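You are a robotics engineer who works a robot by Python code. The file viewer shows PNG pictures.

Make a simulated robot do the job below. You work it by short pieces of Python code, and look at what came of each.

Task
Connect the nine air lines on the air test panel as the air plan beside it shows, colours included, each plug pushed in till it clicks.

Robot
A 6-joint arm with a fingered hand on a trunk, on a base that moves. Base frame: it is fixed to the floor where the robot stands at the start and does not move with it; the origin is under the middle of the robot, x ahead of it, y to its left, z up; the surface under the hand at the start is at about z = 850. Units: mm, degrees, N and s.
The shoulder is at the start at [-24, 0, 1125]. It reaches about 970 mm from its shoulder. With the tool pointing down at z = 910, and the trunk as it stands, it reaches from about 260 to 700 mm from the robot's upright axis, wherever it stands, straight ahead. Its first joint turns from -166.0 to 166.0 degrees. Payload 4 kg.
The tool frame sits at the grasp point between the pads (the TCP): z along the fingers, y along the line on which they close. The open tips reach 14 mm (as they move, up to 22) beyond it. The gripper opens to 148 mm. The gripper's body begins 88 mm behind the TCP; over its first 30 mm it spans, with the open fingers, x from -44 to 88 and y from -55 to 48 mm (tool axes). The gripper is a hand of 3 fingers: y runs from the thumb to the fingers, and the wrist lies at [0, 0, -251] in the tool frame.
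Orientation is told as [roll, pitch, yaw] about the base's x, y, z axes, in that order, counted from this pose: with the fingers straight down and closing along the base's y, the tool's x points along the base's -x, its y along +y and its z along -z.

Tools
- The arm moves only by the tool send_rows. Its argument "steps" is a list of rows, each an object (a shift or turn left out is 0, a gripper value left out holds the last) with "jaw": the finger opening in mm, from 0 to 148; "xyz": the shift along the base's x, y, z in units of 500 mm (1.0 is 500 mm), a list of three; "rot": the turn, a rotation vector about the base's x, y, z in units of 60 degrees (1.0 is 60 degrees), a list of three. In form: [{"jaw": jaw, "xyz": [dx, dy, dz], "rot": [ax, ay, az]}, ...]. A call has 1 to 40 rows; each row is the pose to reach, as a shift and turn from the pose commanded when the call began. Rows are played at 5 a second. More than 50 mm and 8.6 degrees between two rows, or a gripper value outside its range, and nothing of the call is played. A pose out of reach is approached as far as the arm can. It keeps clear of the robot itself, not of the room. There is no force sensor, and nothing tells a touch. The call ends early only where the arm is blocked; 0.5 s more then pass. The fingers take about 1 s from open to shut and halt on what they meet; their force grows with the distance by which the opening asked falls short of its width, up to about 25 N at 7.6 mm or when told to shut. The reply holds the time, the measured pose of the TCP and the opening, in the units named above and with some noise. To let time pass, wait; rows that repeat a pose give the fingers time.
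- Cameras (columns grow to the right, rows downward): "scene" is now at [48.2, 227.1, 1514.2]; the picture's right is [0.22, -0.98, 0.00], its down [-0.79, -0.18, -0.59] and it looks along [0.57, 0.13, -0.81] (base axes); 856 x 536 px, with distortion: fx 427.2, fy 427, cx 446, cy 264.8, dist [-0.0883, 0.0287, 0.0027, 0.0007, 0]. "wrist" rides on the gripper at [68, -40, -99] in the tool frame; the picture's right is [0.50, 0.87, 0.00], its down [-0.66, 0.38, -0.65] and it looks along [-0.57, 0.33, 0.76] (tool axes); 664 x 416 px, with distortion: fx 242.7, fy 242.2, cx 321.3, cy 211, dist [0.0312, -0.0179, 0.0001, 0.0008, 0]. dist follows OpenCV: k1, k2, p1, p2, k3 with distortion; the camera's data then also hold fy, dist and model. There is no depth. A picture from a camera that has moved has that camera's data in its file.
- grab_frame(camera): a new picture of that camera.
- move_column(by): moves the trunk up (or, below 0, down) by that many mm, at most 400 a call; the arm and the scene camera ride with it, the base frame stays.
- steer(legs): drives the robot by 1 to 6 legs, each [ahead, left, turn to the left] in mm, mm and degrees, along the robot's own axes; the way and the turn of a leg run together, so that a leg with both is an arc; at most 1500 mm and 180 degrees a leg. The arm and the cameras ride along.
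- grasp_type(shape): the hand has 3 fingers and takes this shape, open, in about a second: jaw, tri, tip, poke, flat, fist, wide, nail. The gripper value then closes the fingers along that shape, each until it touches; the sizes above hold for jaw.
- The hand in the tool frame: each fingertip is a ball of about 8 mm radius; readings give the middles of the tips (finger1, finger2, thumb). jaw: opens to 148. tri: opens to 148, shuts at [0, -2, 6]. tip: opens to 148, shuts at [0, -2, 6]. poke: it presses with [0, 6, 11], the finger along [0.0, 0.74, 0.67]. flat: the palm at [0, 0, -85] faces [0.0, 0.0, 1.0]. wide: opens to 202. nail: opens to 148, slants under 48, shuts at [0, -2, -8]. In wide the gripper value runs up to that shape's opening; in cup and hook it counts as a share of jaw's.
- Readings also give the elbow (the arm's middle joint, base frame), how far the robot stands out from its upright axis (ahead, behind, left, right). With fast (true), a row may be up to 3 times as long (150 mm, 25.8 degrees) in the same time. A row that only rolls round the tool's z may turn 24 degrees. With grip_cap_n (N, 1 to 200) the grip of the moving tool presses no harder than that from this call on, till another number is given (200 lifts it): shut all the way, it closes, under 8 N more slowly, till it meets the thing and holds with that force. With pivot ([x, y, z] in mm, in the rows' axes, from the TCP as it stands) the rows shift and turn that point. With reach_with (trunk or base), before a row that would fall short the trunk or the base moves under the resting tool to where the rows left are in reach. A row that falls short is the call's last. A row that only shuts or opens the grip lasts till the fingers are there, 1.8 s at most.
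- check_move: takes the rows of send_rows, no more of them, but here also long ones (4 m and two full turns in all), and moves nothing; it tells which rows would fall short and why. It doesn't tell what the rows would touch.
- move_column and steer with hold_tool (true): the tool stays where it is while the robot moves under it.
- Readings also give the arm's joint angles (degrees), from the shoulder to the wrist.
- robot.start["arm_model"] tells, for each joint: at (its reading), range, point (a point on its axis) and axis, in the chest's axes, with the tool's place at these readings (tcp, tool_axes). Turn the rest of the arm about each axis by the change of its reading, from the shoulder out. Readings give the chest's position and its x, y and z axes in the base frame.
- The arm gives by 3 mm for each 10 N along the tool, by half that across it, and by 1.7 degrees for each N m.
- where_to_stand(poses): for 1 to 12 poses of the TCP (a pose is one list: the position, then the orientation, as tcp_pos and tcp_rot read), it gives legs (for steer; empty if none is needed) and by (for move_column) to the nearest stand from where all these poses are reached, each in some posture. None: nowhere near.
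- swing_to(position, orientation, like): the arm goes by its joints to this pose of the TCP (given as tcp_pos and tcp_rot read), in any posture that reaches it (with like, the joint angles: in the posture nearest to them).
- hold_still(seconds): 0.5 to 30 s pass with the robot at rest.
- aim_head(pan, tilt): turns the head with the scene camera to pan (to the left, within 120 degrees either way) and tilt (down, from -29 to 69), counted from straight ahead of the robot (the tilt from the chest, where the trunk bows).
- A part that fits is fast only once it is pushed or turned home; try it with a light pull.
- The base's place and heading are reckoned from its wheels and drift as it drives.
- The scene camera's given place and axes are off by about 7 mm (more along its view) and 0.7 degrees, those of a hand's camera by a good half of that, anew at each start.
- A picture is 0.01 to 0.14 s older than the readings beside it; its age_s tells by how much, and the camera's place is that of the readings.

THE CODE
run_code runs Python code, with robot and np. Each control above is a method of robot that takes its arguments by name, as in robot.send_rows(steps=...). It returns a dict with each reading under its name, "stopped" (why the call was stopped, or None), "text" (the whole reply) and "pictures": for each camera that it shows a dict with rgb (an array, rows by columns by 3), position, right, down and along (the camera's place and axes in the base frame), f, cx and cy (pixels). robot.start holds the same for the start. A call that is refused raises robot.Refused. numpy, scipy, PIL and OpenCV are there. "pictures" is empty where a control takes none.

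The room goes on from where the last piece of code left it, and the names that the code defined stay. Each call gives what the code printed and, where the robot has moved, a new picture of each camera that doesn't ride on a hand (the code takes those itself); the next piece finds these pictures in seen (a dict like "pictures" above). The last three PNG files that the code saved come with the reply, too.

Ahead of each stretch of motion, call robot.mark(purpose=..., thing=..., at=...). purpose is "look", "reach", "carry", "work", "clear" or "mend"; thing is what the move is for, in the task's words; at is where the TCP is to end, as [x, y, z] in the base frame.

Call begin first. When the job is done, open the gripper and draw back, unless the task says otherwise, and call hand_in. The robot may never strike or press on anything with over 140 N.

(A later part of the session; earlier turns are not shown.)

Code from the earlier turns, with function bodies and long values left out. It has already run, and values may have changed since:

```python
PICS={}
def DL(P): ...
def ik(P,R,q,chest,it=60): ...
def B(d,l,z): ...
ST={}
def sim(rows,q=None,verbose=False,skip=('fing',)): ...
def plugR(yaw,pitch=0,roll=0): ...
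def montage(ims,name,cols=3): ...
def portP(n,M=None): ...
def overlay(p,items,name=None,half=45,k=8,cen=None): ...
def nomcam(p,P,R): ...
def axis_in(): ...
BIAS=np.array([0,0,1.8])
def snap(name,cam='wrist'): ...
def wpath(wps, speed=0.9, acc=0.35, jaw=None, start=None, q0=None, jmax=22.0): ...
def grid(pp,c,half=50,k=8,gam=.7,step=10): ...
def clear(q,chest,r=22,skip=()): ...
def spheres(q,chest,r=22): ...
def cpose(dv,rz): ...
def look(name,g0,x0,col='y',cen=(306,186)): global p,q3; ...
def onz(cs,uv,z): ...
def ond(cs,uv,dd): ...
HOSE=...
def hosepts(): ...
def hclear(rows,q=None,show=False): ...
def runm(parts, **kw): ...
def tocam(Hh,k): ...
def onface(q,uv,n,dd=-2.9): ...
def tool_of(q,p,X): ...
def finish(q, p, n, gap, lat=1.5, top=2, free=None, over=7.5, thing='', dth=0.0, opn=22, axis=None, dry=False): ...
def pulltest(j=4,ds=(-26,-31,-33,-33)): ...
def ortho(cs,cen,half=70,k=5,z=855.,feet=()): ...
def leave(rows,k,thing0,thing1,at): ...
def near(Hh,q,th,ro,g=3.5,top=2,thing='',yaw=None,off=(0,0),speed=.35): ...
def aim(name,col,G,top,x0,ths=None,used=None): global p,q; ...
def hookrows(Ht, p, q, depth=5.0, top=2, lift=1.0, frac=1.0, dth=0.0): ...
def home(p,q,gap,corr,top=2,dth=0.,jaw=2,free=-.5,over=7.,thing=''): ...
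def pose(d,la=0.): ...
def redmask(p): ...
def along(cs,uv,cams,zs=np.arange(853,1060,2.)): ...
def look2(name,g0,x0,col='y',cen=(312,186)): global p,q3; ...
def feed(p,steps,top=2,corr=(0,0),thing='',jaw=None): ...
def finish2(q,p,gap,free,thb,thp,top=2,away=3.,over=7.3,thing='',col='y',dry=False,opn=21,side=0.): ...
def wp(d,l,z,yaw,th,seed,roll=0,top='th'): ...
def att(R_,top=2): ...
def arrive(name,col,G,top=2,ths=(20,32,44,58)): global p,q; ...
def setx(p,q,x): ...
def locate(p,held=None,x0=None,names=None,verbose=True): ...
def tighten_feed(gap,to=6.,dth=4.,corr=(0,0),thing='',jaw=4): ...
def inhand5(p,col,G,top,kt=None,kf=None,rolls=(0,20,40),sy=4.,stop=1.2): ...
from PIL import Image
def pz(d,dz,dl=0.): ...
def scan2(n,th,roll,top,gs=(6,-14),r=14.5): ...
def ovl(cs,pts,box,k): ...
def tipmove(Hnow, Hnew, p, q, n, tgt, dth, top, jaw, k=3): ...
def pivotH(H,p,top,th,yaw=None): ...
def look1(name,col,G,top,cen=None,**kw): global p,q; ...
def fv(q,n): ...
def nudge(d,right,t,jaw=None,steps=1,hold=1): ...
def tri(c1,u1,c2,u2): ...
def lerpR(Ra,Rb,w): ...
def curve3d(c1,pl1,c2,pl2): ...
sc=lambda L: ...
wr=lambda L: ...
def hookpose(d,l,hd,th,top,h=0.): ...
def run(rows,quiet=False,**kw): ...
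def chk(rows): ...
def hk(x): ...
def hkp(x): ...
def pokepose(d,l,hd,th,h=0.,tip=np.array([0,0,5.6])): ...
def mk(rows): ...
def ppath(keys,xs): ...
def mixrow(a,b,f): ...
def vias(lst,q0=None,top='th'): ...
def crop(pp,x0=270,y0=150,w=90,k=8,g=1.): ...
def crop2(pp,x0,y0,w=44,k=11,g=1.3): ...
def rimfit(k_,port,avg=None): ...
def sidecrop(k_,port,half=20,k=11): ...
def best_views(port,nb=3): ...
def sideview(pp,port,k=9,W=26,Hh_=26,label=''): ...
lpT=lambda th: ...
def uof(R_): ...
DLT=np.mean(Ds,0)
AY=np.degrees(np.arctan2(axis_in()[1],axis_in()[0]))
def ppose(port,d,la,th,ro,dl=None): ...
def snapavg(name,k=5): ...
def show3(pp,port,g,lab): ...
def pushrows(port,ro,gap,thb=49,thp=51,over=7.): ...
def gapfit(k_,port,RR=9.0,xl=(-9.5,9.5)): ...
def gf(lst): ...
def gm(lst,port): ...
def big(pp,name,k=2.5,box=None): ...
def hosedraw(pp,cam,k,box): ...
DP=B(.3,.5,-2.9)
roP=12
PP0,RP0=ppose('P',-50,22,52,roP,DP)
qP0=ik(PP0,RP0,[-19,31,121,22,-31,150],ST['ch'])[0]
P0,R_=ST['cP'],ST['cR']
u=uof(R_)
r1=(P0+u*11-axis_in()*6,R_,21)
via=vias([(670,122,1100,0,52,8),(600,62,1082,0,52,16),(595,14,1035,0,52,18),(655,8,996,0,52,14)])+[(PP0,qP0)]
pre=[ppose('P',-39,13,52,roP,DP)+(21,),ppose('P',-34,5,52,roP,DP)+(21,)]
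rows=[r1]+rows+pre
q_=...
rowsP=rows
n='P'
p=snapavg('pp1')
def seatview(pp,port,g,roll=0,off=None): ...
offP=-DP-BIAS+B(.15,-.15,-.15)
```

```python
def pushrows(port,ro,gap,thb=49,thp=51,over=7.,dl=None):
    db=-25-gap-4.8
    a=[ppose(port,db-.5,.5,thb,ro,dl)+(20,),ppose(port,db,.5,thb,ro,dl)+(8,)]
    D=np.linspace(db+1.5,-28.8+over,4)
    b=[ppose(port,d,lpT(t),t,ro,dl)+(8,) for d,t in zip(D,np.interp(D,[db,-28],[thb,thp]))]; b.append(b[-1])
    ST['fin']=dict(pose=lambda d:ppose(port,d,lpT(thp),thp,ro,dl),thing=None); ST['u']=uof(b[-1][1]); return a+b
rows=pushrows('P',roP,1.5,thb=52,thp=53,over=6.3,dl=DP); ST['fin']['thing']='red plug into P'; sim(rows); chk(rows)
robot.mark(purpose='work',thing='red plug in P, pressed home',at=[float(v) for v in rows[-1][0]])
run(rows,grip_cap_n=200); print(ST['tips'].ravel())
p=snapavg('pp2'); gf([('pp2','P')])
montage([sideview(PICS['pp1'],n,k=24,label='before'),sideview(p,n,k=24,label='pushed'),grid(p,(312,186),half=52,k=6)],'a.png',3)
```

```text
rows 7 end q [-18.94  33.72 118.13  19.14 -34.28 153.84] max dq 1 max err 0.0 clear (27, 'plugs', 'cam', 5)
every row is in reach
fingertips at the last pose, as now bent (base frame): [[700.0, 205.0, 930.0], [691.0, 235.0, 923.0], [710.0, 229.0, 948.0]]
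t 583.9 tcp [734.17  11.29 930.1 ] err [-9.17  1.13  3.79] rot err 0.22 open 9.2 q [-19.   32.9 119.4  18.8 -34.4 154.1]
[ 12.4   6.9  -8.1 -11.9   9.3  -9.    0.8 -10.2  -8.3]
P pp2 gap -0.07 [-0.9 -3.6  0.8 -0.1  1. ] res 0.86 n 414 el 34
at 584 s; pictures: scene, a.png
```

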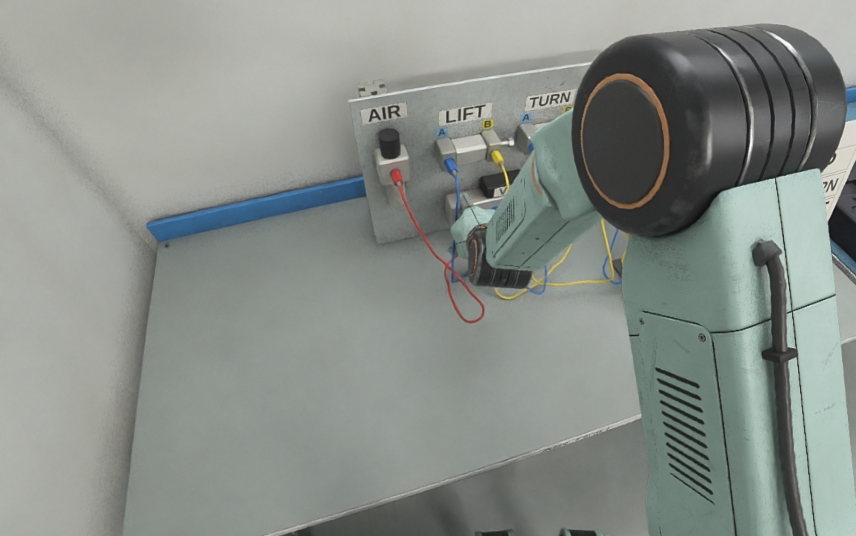

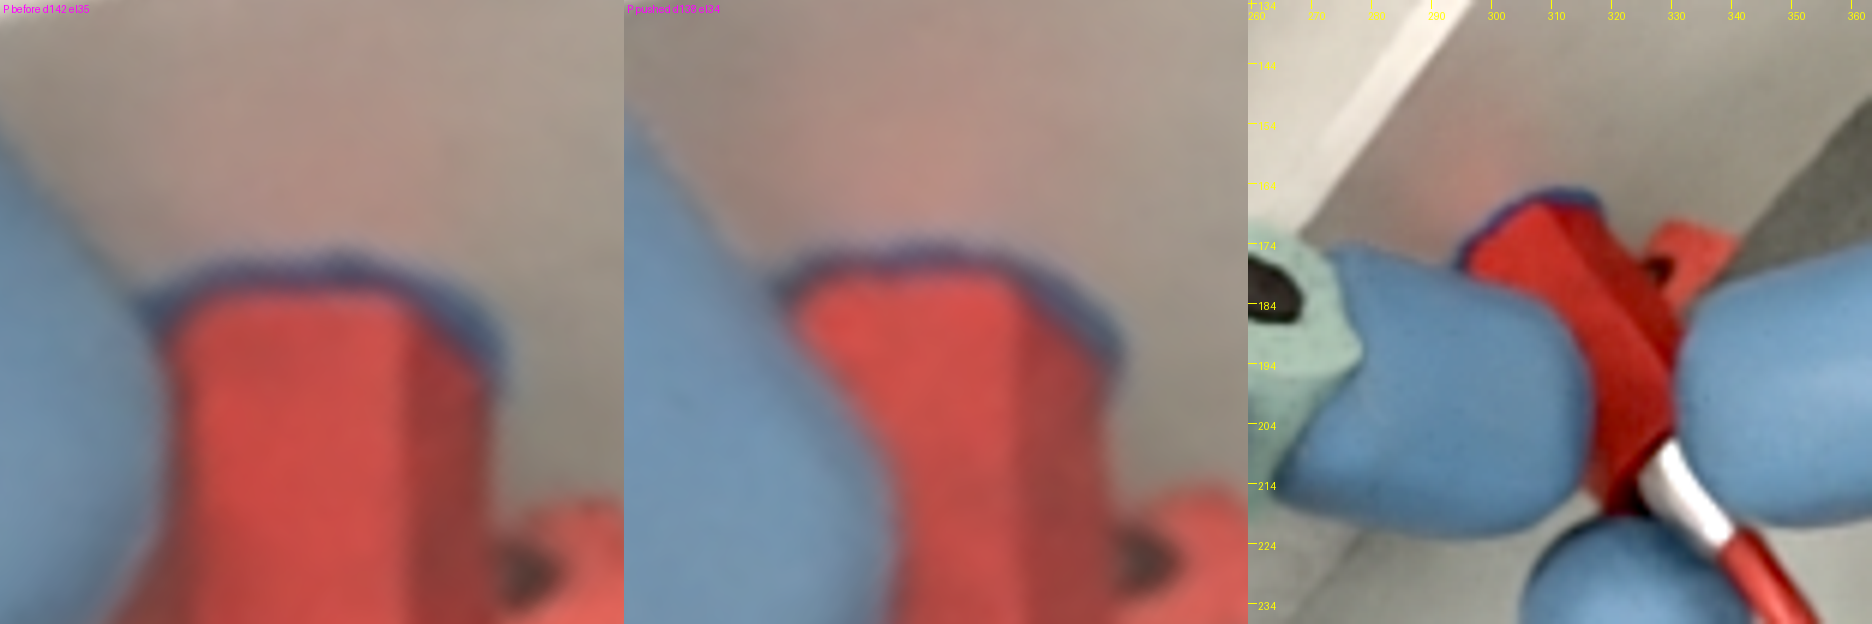

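```python
D3=B(.4,1.8,-3.7); ro3=36
back=[ppose('P',-29.5,1.5,53,roP,DP)+(12,),ppose('P',-34,4,52.5,roP,DP)+(20,),ppose('P',-40,13,52,roP,DP)+(20,),(PP0,RP0,16)]
P30,R30=ppose('3A',-50,22,53,ro3,D3); q30=ik(P30,R30,[6,36,114,5,-38,135],ST['ch'])[0]; print(DL(P30),q30)
via=vias([(678,9,978,0,52,13),(620,5,1012,0,52,16),(572,-45,1030,0,52,24),(570,-125,1020,0,53,33),(630,-190,985,0,53,36)],q0=qP0)+[(P30,q30)]
rows=wpath(via,speed=.85,jaw=12,start=back[-1]); rows[-1]=(P30,R30,14)
pre=[ppose('3A',-39,13,53,ro3,D3)+(20,),ppose('3A',-34,5,53,ro3,D3)+(20,)]
rows=back+rows+pre
sim(rows,verbose=True,skip=('fing0',))
def hoselog(rows):
    q_=ST['q']; HP,hn=hosepts(); hn=np.array(hn)
    for i,r_ in enumerate(rows):
        q_=ik(r_[0],r_[1],q_,ST['ch'])[0]; S_,nm_=spheres(q_,ST['ch'],(r_[2]+16)/2); D_=np.linalg.norm(S_[:,None,:3]-HP[None],axis=2)-S_[:,3:4]-2
        print(i,{m:(round(D_[:,hn==m].min()),str(nm_[D_[:,hn==m].min(1).argmin()])) for m in HOSE if D_[:,hn==m].min()<15},[c for c in clear(q_,ST['ch'],r=(r_[2]+16)/2) if c[1]=='sign'])
hoselog(rows); chk(rows)
```

```text
[ 713.37 -233.75  942.29] [  5.8   35.43 116.4    1.92 -40.15 137.77]
(678, 9, 978, 0) [-20.  21. 130.  21. -33. 151.] 0.0
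(620, 5, 1012, 0) [-21.  11. 140.  26. -35. 146.] 0.0
(572, -45, 1030, 0) [-15.   5. 147.  24. -38. 139.] 15.3
(570, -125, 1020, 0) [ -2.  10. 147.   9. -45. 138.] 12.5
(630, -190, 985, 0) [  5.  23. 135.   2. -46. 138.] 0.0
0 [736.34  10.31 926.68] [-18.95  33.58 118.96  18.86 -34.84 154.19] 0.0 1 (5, 'manif', 'fing2t')
1 [731.84  10.86 929.03] [-19.1   32.78 119.66  19.53 -34.33 153.7 ] 0.0 1 (8, 'manif', 'fing1t')
2 [725.86  12.77 937.75] [-19.49  30.98 120.75  20.9  -33.28 152.62] 0.0 2 (13, 'plugs', 'fing1a')
3 [715.88  14.75 946.55] [-19.88  29.   122.79  21.47 -33.4  152.35] 0.0 2 (21, 'plugs', 'fing1a')
4 [703.48  12.44 958.02] [-19.73  26.4  125.34  21.27 -33.4  152.18] 0.0 3 (31, 'plugs', 'fing4t')
5 [676.77   8.88 978.86] [-19.58  21.2  130.47  21.2  -33.43 151.2 ] 0.0 5 (40, 'plugs', 'fing4t')
6 [ 641.77    6.91 1000.84] [-20.51  15.05 136.6   24.5  -34.08 148.1 ] 0.0 6 (70, 'plugs', 'fing2t')
7 [ 605.53   -0.87 1018.02] [-20.55   9.22 142.85  25.93 -35.34 143.77] 0.0 6 (103, 'plugs', 'fing2t')
8 [ 577.58  -29.06 1028.28] [-17.33   5.22 147.    24.56 -36.94 139.96] 5.7 4 (124, 'plugs', 'fing2t')
9 [ 570.94  -69.18 1028.63] [-11.64   5.87 147.    19.98 -40.38 138.47] 18.7 6 (121, 'plugs', 'fing2t')
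10 [ 570.08 -110.16 1022.95] [ -4.43   8.77 147.    11.53 -44.69 138.04] 17.8 8 (95, 'sign', 'fing4a')
11 [ 579.26 -147.72 1011.97] [  1.3   12.73 145.59   6.05 -45.63 137.88] 0.0 6 (62, 'sign', 'fing4a')
12 [ 607.54 -173.66  996.75] [  3.92  18.39 139.63   3.05 -45.79 137.81] 0.0 6 (32, 'sign', 'fing4a')
13 [ 638.34 -195.99  980.45] [  5.16  24.06 133.14   2.1  -45.72 137.78] 0.0 6 (22, 'sign', 'fing5a')
14 [ 670.62 -215.58  963.56] [  5.75  29.29 126.     1.97 -43.97 137.78] 0.0 7 (28, 'sign', 'cam')
15 [ 698.82 -228.49  949.43] [  5.86  33.39 119.67   1.92 -41.52 137.77] 0.0 6 (32, 'plugs', 'fing1b')
16 [ 713.37 -233.75  942.29] [  5.8   35.44 116.4    1.92 -40.16 137.77] 0.0 3 (21, 'plugs', 'fing1a')
17 [ 724.31 -239.15  935.01] [  5.89  37.32 113.74   1.83 -39.38 137.79] 0.0 3 (10, 'plugs', 'fing1a')
18 [ 729.26 -243.91  928.54] [  6.18  38.68 112.23   1.4  -39.22 138.01] 0.0 2 (6, 'manif', 'fing2t')
rows 19 end q [  6.18  38.68 112.23   1.4  -39.22 138.01] max dq 8 max err 18.7 clear (5, 'manif', 'fing2t', 0)
0 {'LA': (-3, 'hand-92'), 'AIR': (1, 'fing0a'), 'LB': (-11, 'cam')} [(219, 'sign', 'cam')]
1 {'LA': (-1, 'hand-92'), 'AIR': (4, 'fing0b'), 'LB': (-6, 'cam')} [(218, 'sign', 'cam')]
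2 {'LA': (-1, 'fing6t'), 'AIR': (8, 'fing0b'), 'LB': (3, 'cam')} [(216, 'sign', 'cam')]
3 {'LA': (-7, 'fing6t'), 'LB': (1, 'fing5a')} [(213, 'sign', 'cam')]
4 {'LA': (-3, 'fing5t'), 'AIR': (15, 'fing5b'), 'LB': (-3, 'fing4a')} [(206, 'sign', 'cam')]
5 {'LA': (-2, 'fing2b'), 'LB': (5, 'fing3a')} [(196, 'sign', 'cam')]
6 {} [(194, 'sign', 'cam')]
7 {} [(195, 'sign', 'cam')]
8 {} [(172, 'sign', 'fing4a')]
9 {} [(134, 'sign', 'fing4a')]
10 {} [(95, 'sign', 'fing4a')]
11 {} [(62, 'sign', 'fing4a')]
12 {} [(32, 'sign', 'fing4a')]
13 {'TB': (10, 'fing0a')} [(22, 'sign', 'fing5a')]
14 {'GA': (10, 'fing2a'), 'TB': (4, 'fing3t')} [(28, 'sign', 'cam')]
15 {'GA': (-8, 'fing3a'), 'TB': (4, 'fing5t')} [(42, 'sign', 'hand-120')]
16 {'GA': (-3, 'fing4a'), '2B': (13, 'fing2b'), 'TB': (-1, 'fing6t')} [(49, 'sign', 'wrist6')]
17 {'GA': (-5, 'fing5a'), '2B': (6, 'fing4b'), 'TB': (-2, 'hand-92')} [(44, 'sign', 'cable')]
18 {'GA': (-1, 'fing5a'), '2B': (5, 'fing4b'), 'TB': (-1, 'hand-110')} [(38, 'sign', 'cable')]
would fall short: row 9, 10, 11 (row 9: joint 3 at its end (1 is at the shoulder); short by 11.0 mm and 1.0 degrees; another posture of the arm reaches the last pose; with reach_with the robot looks for a place from which the rows are in reach)
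fingertips at the last pose, as now bent (base frame): [[759.0, -37.0, 937.0], [752.0, -19.0, 922.0], [765.0, -16.0, 942.0]]
at 584 s; pictures: scene
```

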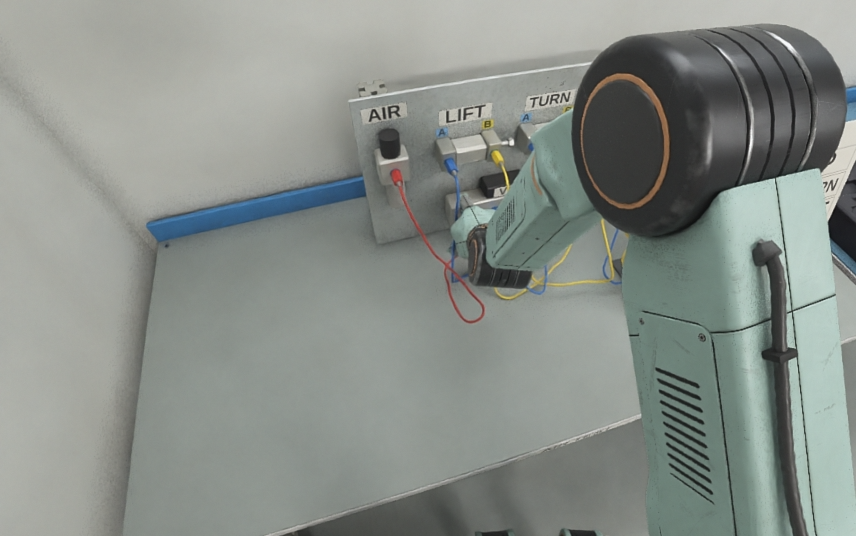

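```python
import inspect
print([DL(b[0]) for b in back], DL(P30), DL(portP('3A')), DL(portP('P')))
for k in ['P','1A','1B','2A','2B','3A','3B','4A','4B','AIR','LA','LB','TA','TB','GA','GB','SA','SB']: print(k,DL(portP(k)))
for m in HOSE:
    h=np.array(HOSE[m]); print(m, h.shape if hasattr(h,'shape') else '', )
HP,hn=hosepts(); hn=np.array(hn)
for m in HOSE:
    X=np.array([DL(x) for x in HP[hn==m]]); print(m, X[::max(1,len(X)//8)].round(0).tolist())
qP0=ik(back[-1][0],back[-1][1],ST['q'],ST['ch'])[0]
via=vias([(678,9,978,0,52,13),(632,3,1012,0,50,16),(600,-45,1032,0,48,24),(598,-125,1025,0,49,33),(640,-190,985,0,52,36)],q0=qP0)+[(P30,q30)]
rows=back+wpath(via,speed=.85,jaw=12,start=back[-1])+pre
sim(rows,verbose=True); hoselog(rows); chk(rows)
```

```text
[array([736.34,  10.31, 926.68]), array([731.84,  10.86, 929.03]), array([725.86,  12.77, 937.75]), array([715.88,  14.75, 946.55])] [ 713.37 -233.75  942.29] [ 752.7 -248.6  928.6] [755.4   9.4 928.6]
P [755.4   9.4 928.6]
1A [754.79 -48.6  928.6 ]
1B [754.33 -92.6  928.6 ]
2A [ 753.74 -148.6   928.6 ]
2B [ 753.28 -192.6   928.6 ]
3A [ 752.7 -248.6  928.6]
3B [ 752.24 -292.6   928.6 ]
4A [ 751.65 -348.6   928.6 ]
4B [ 751.19 -392.6   928.6 ]
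AIR [ 756.71  134.4  1068.6 ]
LA [ 755.76   44.4  1068.6 ]
LB [ 754.93  -35.6  1068.6 ]
TA [ 754.19 -105.6  1068.6 ]
TB [ 753.36 -185.6  1068.6 ]
GA [ 752.62 -255.6  1068.6 ]
GB [ 751.79 -335.6  1068.6 ]
SA [ 751.05 -405.6  1068.6 ]
SB [ 750.21 -485.6  1068.6 ]
LA (6, 3)
AIR (15, 3)
2A (6, 3)
GA (7, 3)
2B (4, 3)
TB (7, 3)
TA (9, 3)
LB (7, 3)
LA [[722.0, 44.0, 1068.0], [695.0, 42.0, 1050.0], [680.0, 39.0, 1032.0], [665.0, 36.0, 1015.0], [651.0, 34.0, 988.0], [644.0, 34.0, 964.0], [643.0, 36.0, 941.0], [646.0, 40.0, 915.0], [648.0, 43.0, 888.0]]
AIR [[722.0, 134.0, 1068.0], [664.0, 123.0, 1029.0], [631.0, 97.0, 980.0], [597.0, 62.0, 934.0], [545.0, 51.0, 921.0], [571.0, 80.0, 905.0], [636.0, 81.0, 890.0], [682.0, 53.0, 897.0], [722.0, 9.0, 928.0]]
2A [[722.0, -148.0, 928.0], [697.0, -142.0, 911.0], [680.0, -120.0, 890.0], [674.0, -93.0, 882.0], [667.0, -61.0, 871.0], [664.0, -34.0, 868.0], [662.0, -2.0, 868.0], [659.0, 26.0, 869.0], [654.0, 60.0, 877.0]]
GA [[721.0, -255.0, 1068.0], [698.0, -258.0, 1045.0], [682.0, -259.0, 1015.0], [668.0, -260.0, 990.0], [654.0, -255.0, 960.0], [642.0, -250.0, 935.0], [623.0, -238.0, 909.0], [606.0, -226.0, 888.0], [587.0, -223.0, 870.0]]
2B [[722.0, -192.0, 928.0], [706.0, -190.0, 918.0], [696.0, -188.0, 912.0], [684.0, -184.0, 901.0], [672.0, -180.0, 890.0], [660.0, -175.0, 880.0], [652.0, -168.0, 876.0], [641.0, -158.0, 871.0], [629.0, -147.0, 866.0], [618.0, -137.0, 861.0]]
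TB [[721.0, -185.0, 1068.0], [685.0, -192.0, 1036.0], [658.0, -200.0, 1000.0], [635.0, -209.0, 960.0], [617.0, -221.0, 920.0], [592.0, -228.0, 879.0], [586.0, -205.0, 863.0], [592.0, -157.0, 861.0], [597.0, -110.0, 858.0]]
TA [[721.0, -105.0, 1068.0], [681.0, -101.0, 1030.0], [654.0, -90.0, 986.0], [626.0, -68.0, 947.0], [585.0, -50.0, 915.0], [578.0, -83.0, 896.0], [621.0, -100.0, 891.0], [675.0, -100.0, 895.0], [706.0, -69.0, 915.0]]
LB [[721.0, -36.0, 1068.0], [689.0, -40.0, 1040.0], [666.0, -42.0, 1004.0], [641.0, -36.0, 974.0], [612.0, -25.0, 946.0], [583.0, -12.0, 914.0], [560.0, -26.0, 885.0], [575.0, -61.0, 872.0]]
(678, 9, 978, 0) [-20.  21. 130.  21. -33. 151.] 0.0
(632, 3, 1012, 0) [-21.  12. 137.  30. -31. 141.] 0.0
(600, -45, 1032, 0) [-17.   6. 141.  35. -30. 129.] 0.0
(598, -125, 1025, 0) [ -5.  10. 142.  20. -37. 130.] 0.0
(640, -190, 985, 0) [  4.  23. 133.   5. -43. 136.] 0.0
0 [736.34  10.31 926.68] [-18.95  33.58 118.96  18.86 -34.84 154.19] 0.0 1 (33, 'plugs', 'cam')
1 [731.84  10.86 929.03] [-19.1   32.78 119.66  19.53 -34.33 153.7 ] 0.0 1 (35, 'plugs', 'cam')
2 [725.86  12.77 937.75] [-19.49  30.98 120.75  20.9  -33.28 152.62] 0.0 2 (37, 'plugs', 'cam')
3 [715.88  14.75 946.55] [-19.88  29.   122.79  21.47 -33.4  152.35] 0.0 2 (45, 'plugs', 'cam')
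4 [702.96  12.69 957.69] [-19.75  26.39 125.41  21.27 -33.42 152.2 ] 0.0 3 (58, 'plugs', 'cam')
5 [676.46   8.79 979.21] [-19.57  21.13 130.53  21.21 -33.42 151.17] 0.0 5 (85, 'plugs', 'cam')
6 [ 643.24    5.27 1004.19] [-20.55  14.25 135.51  27.57 -31.28 144.68] 0.0 7 (122, 'plugs', 'cam')
7 [ 613.31  -13.04 1024.12] [-19.84   8.39 139.84  32.99 -30.56 134.41] 0.0 10 (155, 'plugs', 'hand-92')
8 [ 599.7   -50.62 1031.94] [-16.01   6.23 141.26  34.74 -30.55 128.67] 0.0 6 (163, 'sign', 'cam')
9 [ 598.35  -92.22 1029.26] [-10.3    7.79 141.61  27.56 -33.47 129.23] 0.0 7 (134, 'sign', 'cam')
10 [ 598.92 -133.33 1022.91] [ -3.94  10.68 141.4   18.01 -37.47 130.5 ] 0.0 10 (103, 'sign', 'cam')
11 [ 616.75 -165.77 1004.53] [  1.    16.86 137.95   9.44 -41.52 133.91] 0.0 9 (69, 'sign', 'cam')
12 [ 641.81 -191.73  983.62] [  3.99  23.22 132.54   4.45 -43.41 136.44] 0.0 6 (40, 'sign', 'cam')
13 [ 671.31 -213.99  964.4 ] [  5.4   28.92 125.84   2.73 -42.91 137.33] 0.0 7 (30, 'sign', 'cam')
14 [ 698.83 -228.13  949.51] [  5.81  33.34 119.68   2.01 -41.41 137.72] 0.0 6 (43, 'sign', 'hand-120')
15 [ 713.37 -233.75  942.29] [  5.8   35.43 116.4    1.92 -40.15 137.77] 0.0 3 (48, 'plugs', 'cam')
16 [ 724.31 -239.15  935.01] [  5.89  37.32 113.74   1.83 -39.38 137.79] 0.0 3 (37, 'plugs', 'cam')
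17 [ 729.26 -243.91  928.54] [  6.18  38.68 112.23   1.4  -39.22 138.01] 0.0 2 (32, 'plugs', 'cam')
rows 18 end q [  6.18  38.68 112.23   1.4  -39.22 138.01] max dq 10 max err 0.0 clear (30, 'sign', 'cam', 13)
0 {'LA': (-3, 'hand-92'), 'AIR': (1, 'fing0a'), 'LB': (-11, 'cam')} [(219, 'sign', 'cam')]
1 {'LA': (-1, 'hand-92'), 'AIR': (4, 'fing0b'), 'LB': (-6, 'cam')} [(218, 'sign', 'cam')]
2 {'LA': (-1, 'fing6t'), 'AIR': (8, 'fing0b'), 'LB': (3, 'cam')} [(216, 'sign', 'cam')]
3 {'LA': (-7, 'fing6t'), 'LB': (1, 'fing5a')} [(213, 'sign', 'cam')]
4 {'LA': (-3, 'fing5t'), 'AIR': (14, 'fing5b'), 'LB': (-3, 'fing4a')} [(206, 'sign', 'cam')]
5 {'LA': (-2, 'fing2b'), 'LB': (6, 'fing3a')} [(196, 'sign', 'cam')]
6 {} [(193, 'sign', 'cam')]
7 {} [(186, 'sign', 'fing4a')]
8 {} [(152, 'sign', 'fing4a')]
9 {} [(113, 'sign', 'fing4a')]
10 {} [(74, 'sign', 'fing4a')]
11 {} [(41, 'sign', 'fing4a')]
12 {'TB': (9, 'fing0a')} [(27, 'sign', 'fing5a')]
13 {'GA': (11, 'fing2a'), 'TB': (5, 'fing3t')} [(30, 'sign', 'cam')]
14 {'GA': (-9, 'fing3a'), 'TB': (4, 'fing5t')} [(43, 'sign', 'hand-120')]
15 {'GA': (-4, 'fing4a'), '2B': (14, 'fing2b'), 'TB': (-1, 'fing6t')} [(49, 'sign', 'wrist6')]
16 {'GA': (-5, 'fing5a'), '2B': (6, 'fing4b'), 'TB': (-2, 'hand-92')} [(44, 'sign', 'cable')]
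17 {'GA': (-1, 'fing5a'), '2B': (5, 'fing4b'), 'TB': (-1, 'hand-110')} [(38, 'sign', 'cable')]
every row is in reach
fingertips at the last pose, as now bent (base frame): [[759.0, -37.0, 937.0], [752.0, -19.0, 922.0], [765.0, -16.0, 942.0]]
at 584 s; pictures: scene
```

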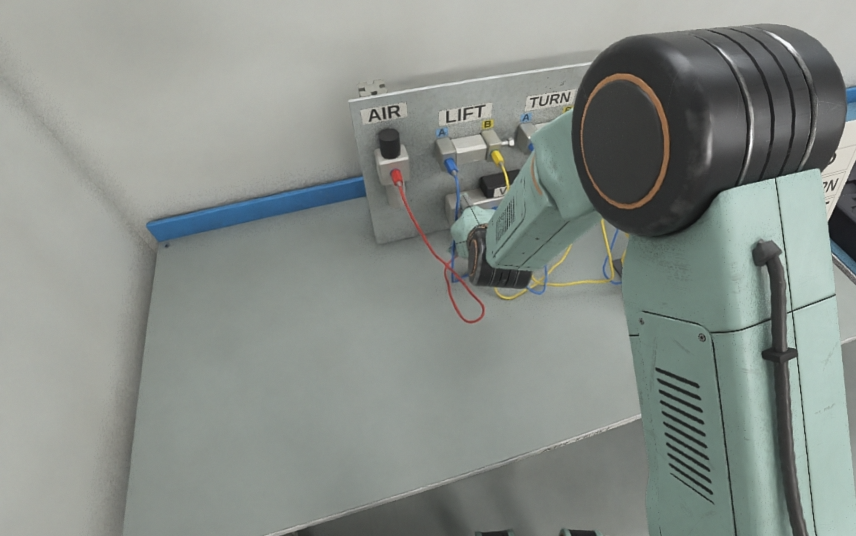

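```python
from PIL import Image
a=robot.grab_frame(camera='scene')['pictures']['scene']; w=robot.grab_frame(camera='wrist')['pictures']['wrist']
Image.fromarray(a['rgb']).resize((1712,1072),Image.LANCZOS).save('s.png'); Image.fromarray(w['rgb']).resize((1328,832),Image.LANCZOS).save('w.png')
```

```text
at 584 s; pictures: s.png, w.png
```

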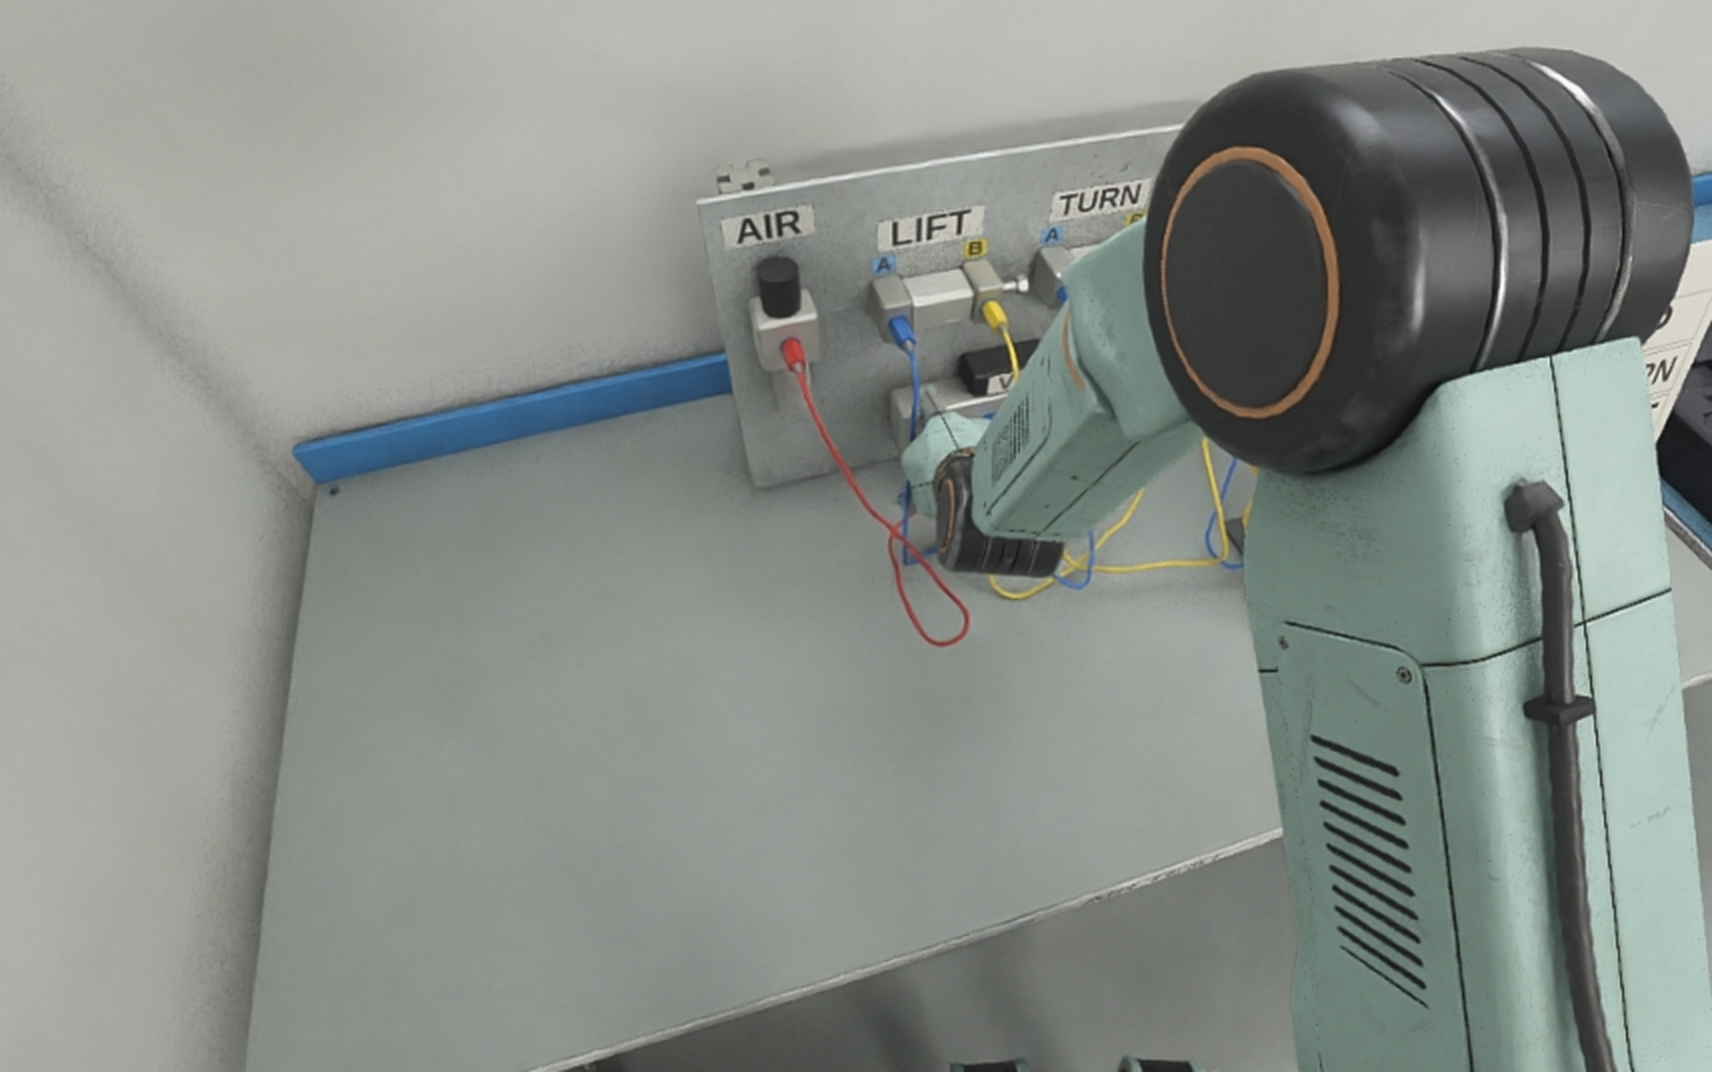

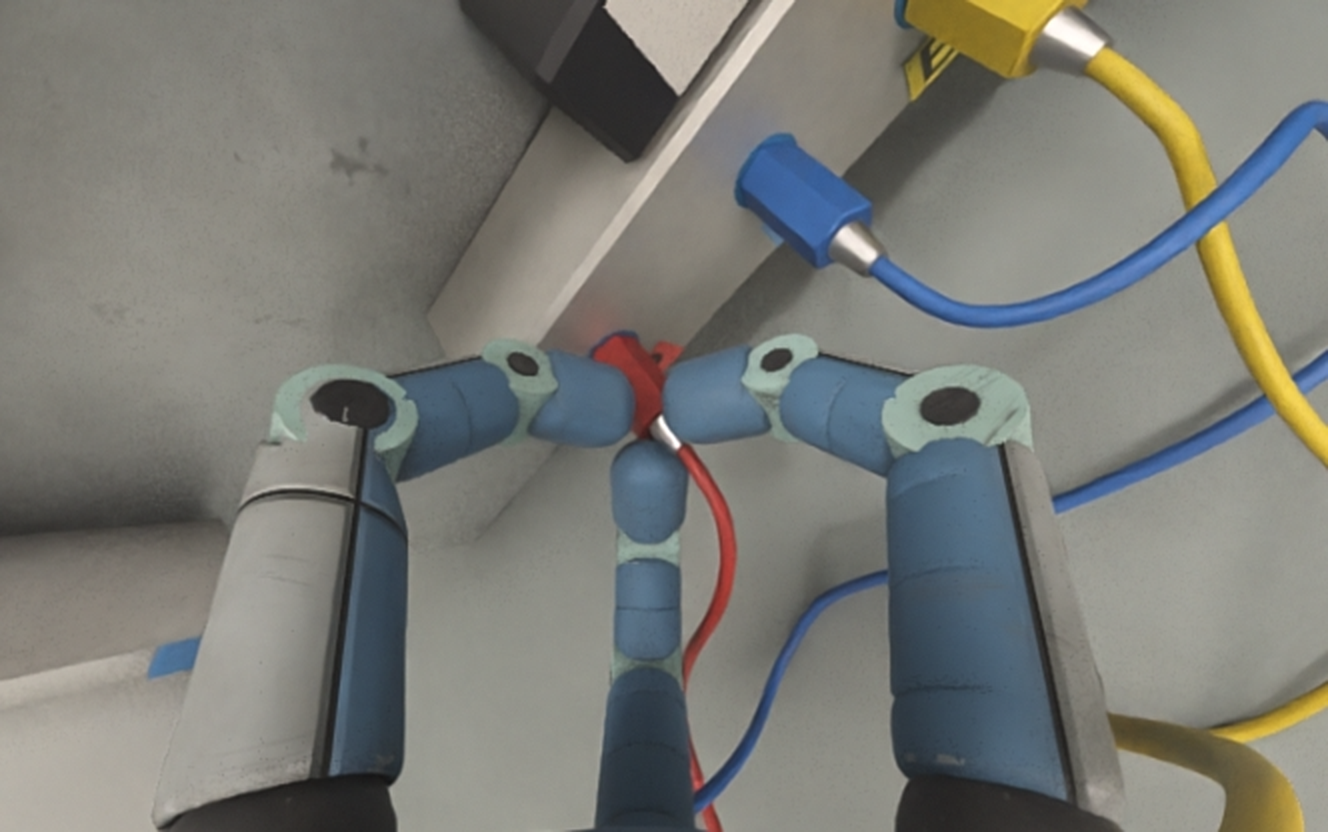

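```python
robot.mark(purpose='clear',thing='red air line at P',at=[float(v) for v in rows[7][0]])
r=run(rows[:8])
p=snap('toV3a'); Image.fromarray(p['rgb']).resize((1328,832),Image.LANCZOS).save('w.png')
```

```text
t 586.1 tcp [ 611.15  -15.36 1025.  ] err [-2.16 -2.32  0.88] rot err 0.33 open 12.1 q [-19.6   7.5 140.7  32.  -30.6 135.2]
at 586 s; pictures: scene, w.png
```

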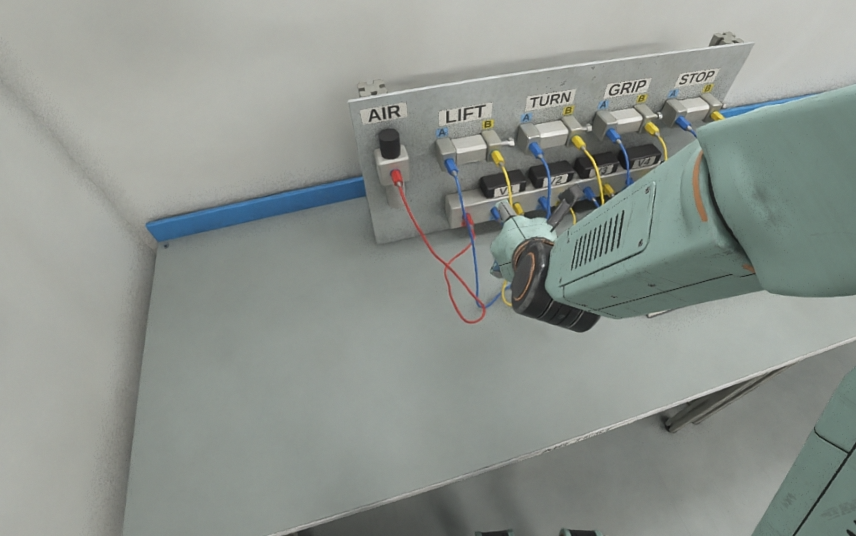

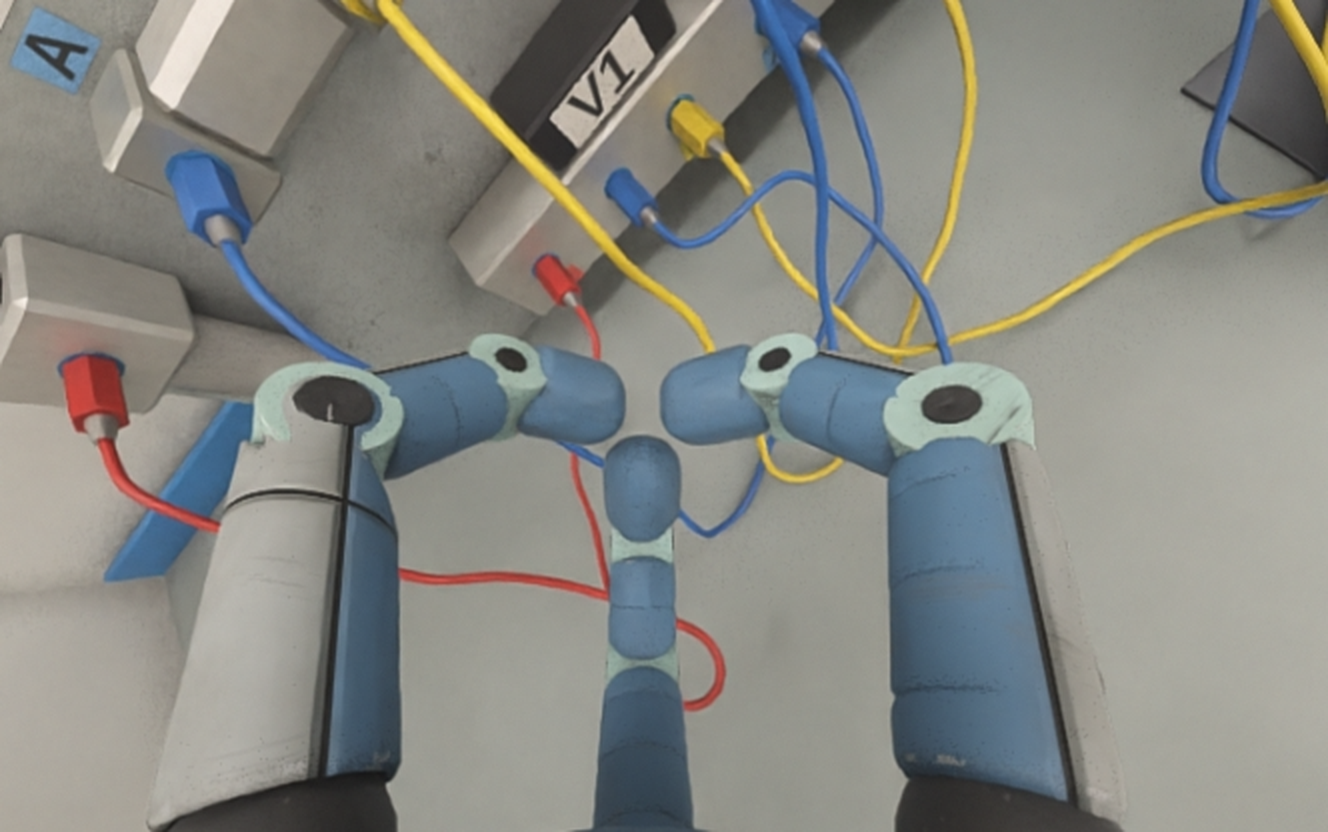

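```python
robot.mark(purpose='reach',thing='blue plug at V3 A',at=[float(v) for v in rows[-1][0]])
r=run(rows[8:14])
p=snapavg('toV3b'); Image.fromarray(p['rgb']).resize((1328,832),Image.LANCZOS).save('w.png')
gf([('toV3b','3A'),('toV3b','2B'),('toV3b','3B'),('toV3b','2A')])
```

```text
t 588.0 tcp [ 667.54 -213.66  966.2 ] err [-3.77  0.34  1.8 ] rot err 0.28 open 12.1 q [  5.8  28.1 126.7   1.8 -42.9 137.7]
3A toV3b gap 1.06 [-3.  -2.5 16.5  1.1  0.7] res 0.70 n 280 el 42
2B toV3b gap 2.39 [-3.2 -0.2 58.3  2.4  1.3] res 1.31 n 276 el 43
3B toV3b gap 0.21 [-3.4 -1.9 13.8  0.2  0.6] res 1.31 n 299 el 40
2A toV3b gap 0.26 [-2.9  0.9  7.4  0.3  0.8] res 1.63 n 81 el 40
at 588 s; pictures: scene, w.png
```

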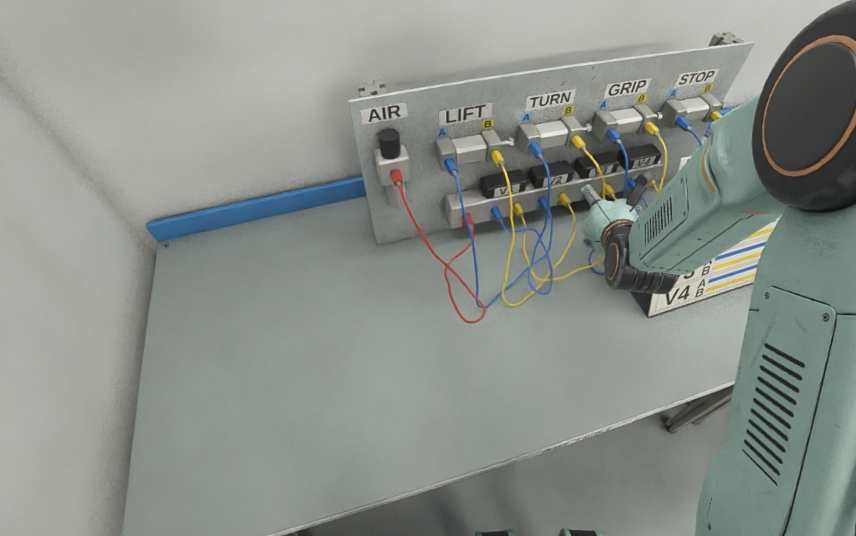

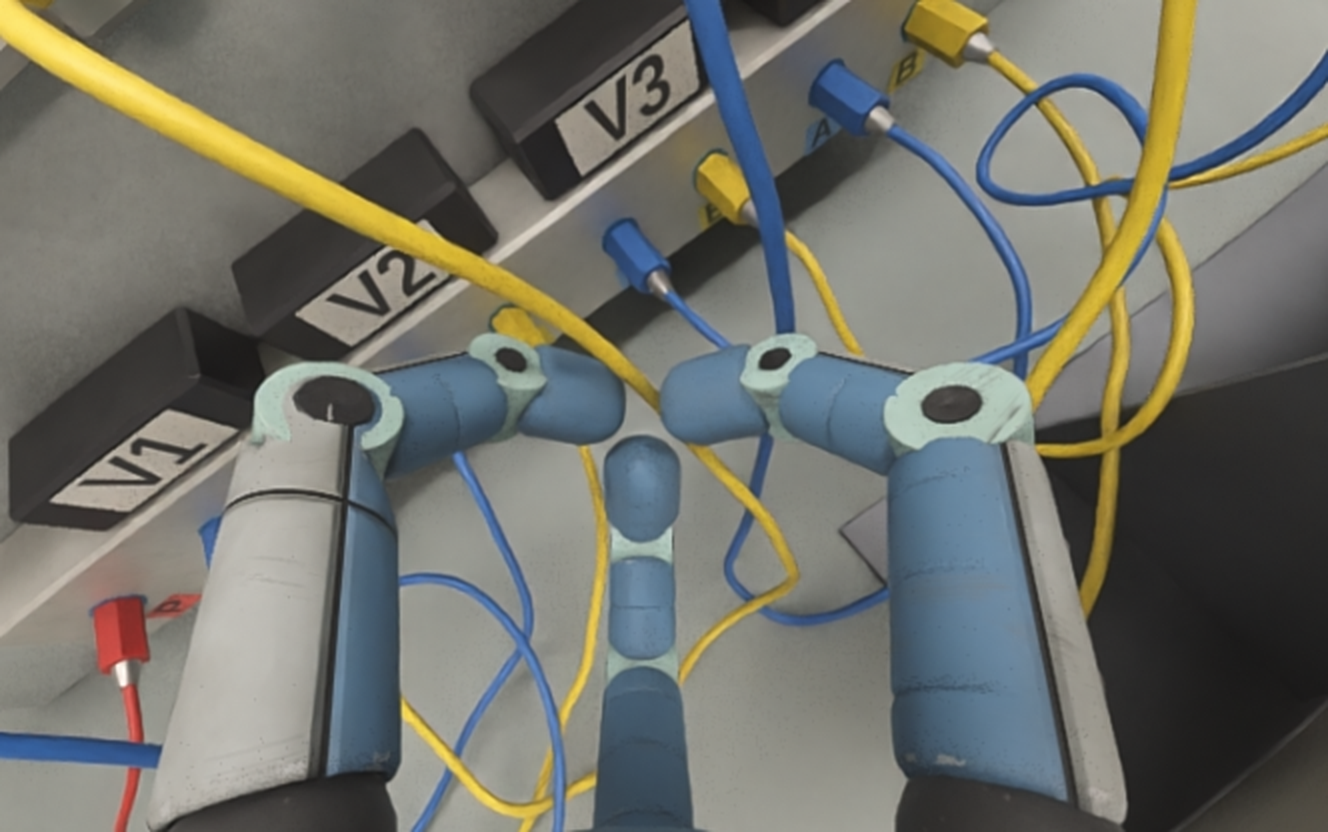

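```python
a=robot.grab_frame(camera='scene')['pictures']['scene']
Image.fromarray(a['rgb'][110:330,490:730]).resize((1440,1320),Image.LANCZOS).save('s.png')
Image.fromarray(p['rgb'][130:290,220:440]).resize((1540,1120),Image.LANCZOS).save('w.png')
print([DL(np.array(t)) for t in ST['tips']] if not isinstance(ST['tips'],dict) else ST['tips'])
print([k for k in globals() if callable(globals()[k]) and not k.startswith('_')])
print(DL(p['position']))
```

```text
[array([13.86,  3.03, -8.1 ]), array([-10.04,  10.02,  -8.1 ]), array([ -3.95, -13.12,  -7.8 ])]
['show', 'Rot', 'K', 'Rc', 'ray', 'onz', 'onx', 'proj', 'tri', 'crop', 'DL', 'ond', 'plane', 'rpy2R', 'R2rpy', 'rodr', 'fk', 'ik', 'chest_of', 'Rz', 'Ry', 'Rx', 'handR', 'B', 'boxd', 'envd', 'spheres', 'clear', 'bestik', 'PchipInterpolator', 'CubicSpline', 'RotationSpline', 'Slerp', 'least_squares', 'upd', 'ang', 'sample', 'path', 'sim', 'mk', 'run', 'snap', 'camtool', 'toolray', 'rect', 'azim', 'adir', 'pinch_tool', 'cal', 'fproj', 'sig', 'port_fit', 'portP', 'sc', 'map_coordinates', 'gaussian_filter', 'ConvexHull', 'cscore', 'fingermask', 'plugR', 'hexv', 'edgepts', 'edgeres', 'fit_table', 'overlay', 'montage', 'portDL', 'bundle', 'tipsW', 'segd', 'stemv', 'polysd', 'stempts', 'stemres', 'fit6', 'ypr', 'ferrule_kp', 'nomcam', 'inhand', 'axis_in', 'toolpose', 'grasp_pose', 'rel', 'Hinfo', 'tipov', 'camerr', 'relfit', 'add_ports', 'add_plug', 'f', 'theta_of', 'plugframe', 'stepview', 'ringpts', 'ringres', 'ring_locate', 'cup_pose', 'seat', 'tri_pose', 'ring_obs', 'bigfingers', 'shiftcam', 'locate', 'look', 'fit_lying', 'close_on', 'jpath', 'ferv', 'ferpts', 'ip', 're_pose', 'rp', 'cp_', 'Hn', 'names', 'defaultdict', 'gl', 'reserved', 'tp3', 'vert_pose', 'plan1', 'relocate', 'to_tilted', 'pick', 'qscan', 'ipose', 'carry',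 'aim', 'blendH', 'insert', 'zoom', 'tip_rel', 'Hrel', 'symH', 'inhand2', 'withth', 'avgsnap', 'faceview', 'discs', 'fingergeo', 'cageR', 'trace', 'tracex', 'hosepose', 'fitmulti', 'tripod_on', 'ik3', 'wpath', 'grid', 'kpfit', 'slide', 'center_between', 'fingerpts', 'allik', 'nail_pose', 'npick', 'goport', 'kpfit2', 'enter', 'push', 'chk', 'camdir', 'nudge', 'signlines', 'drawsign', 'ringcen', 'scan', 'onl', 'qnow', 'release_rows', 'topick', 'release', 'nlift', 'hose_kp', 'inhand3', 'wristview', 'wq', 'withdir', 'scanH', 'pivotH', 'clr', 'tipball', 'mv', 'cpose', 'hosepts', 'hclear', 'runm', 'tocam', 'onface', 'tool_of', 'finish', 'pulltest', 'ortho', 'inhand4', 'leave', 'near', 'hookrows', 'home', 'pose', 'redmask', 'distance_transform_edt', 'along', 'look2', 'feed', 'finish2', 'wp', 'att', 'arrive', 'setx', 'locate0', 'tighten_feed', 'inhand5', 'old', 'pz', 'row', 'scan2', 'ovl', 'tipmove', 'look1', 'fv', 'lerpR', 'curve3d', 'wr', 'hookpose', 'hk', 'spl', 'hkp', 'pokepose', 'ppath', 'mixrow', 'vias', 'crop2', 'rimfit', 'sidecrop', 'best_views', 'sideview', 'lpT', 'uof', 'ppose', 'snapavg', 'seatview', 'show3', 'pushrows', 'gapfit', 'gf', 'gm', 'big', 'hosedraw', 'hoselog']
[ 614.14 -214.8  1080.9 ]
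at 588 s; pictures: s.png, w.png
```

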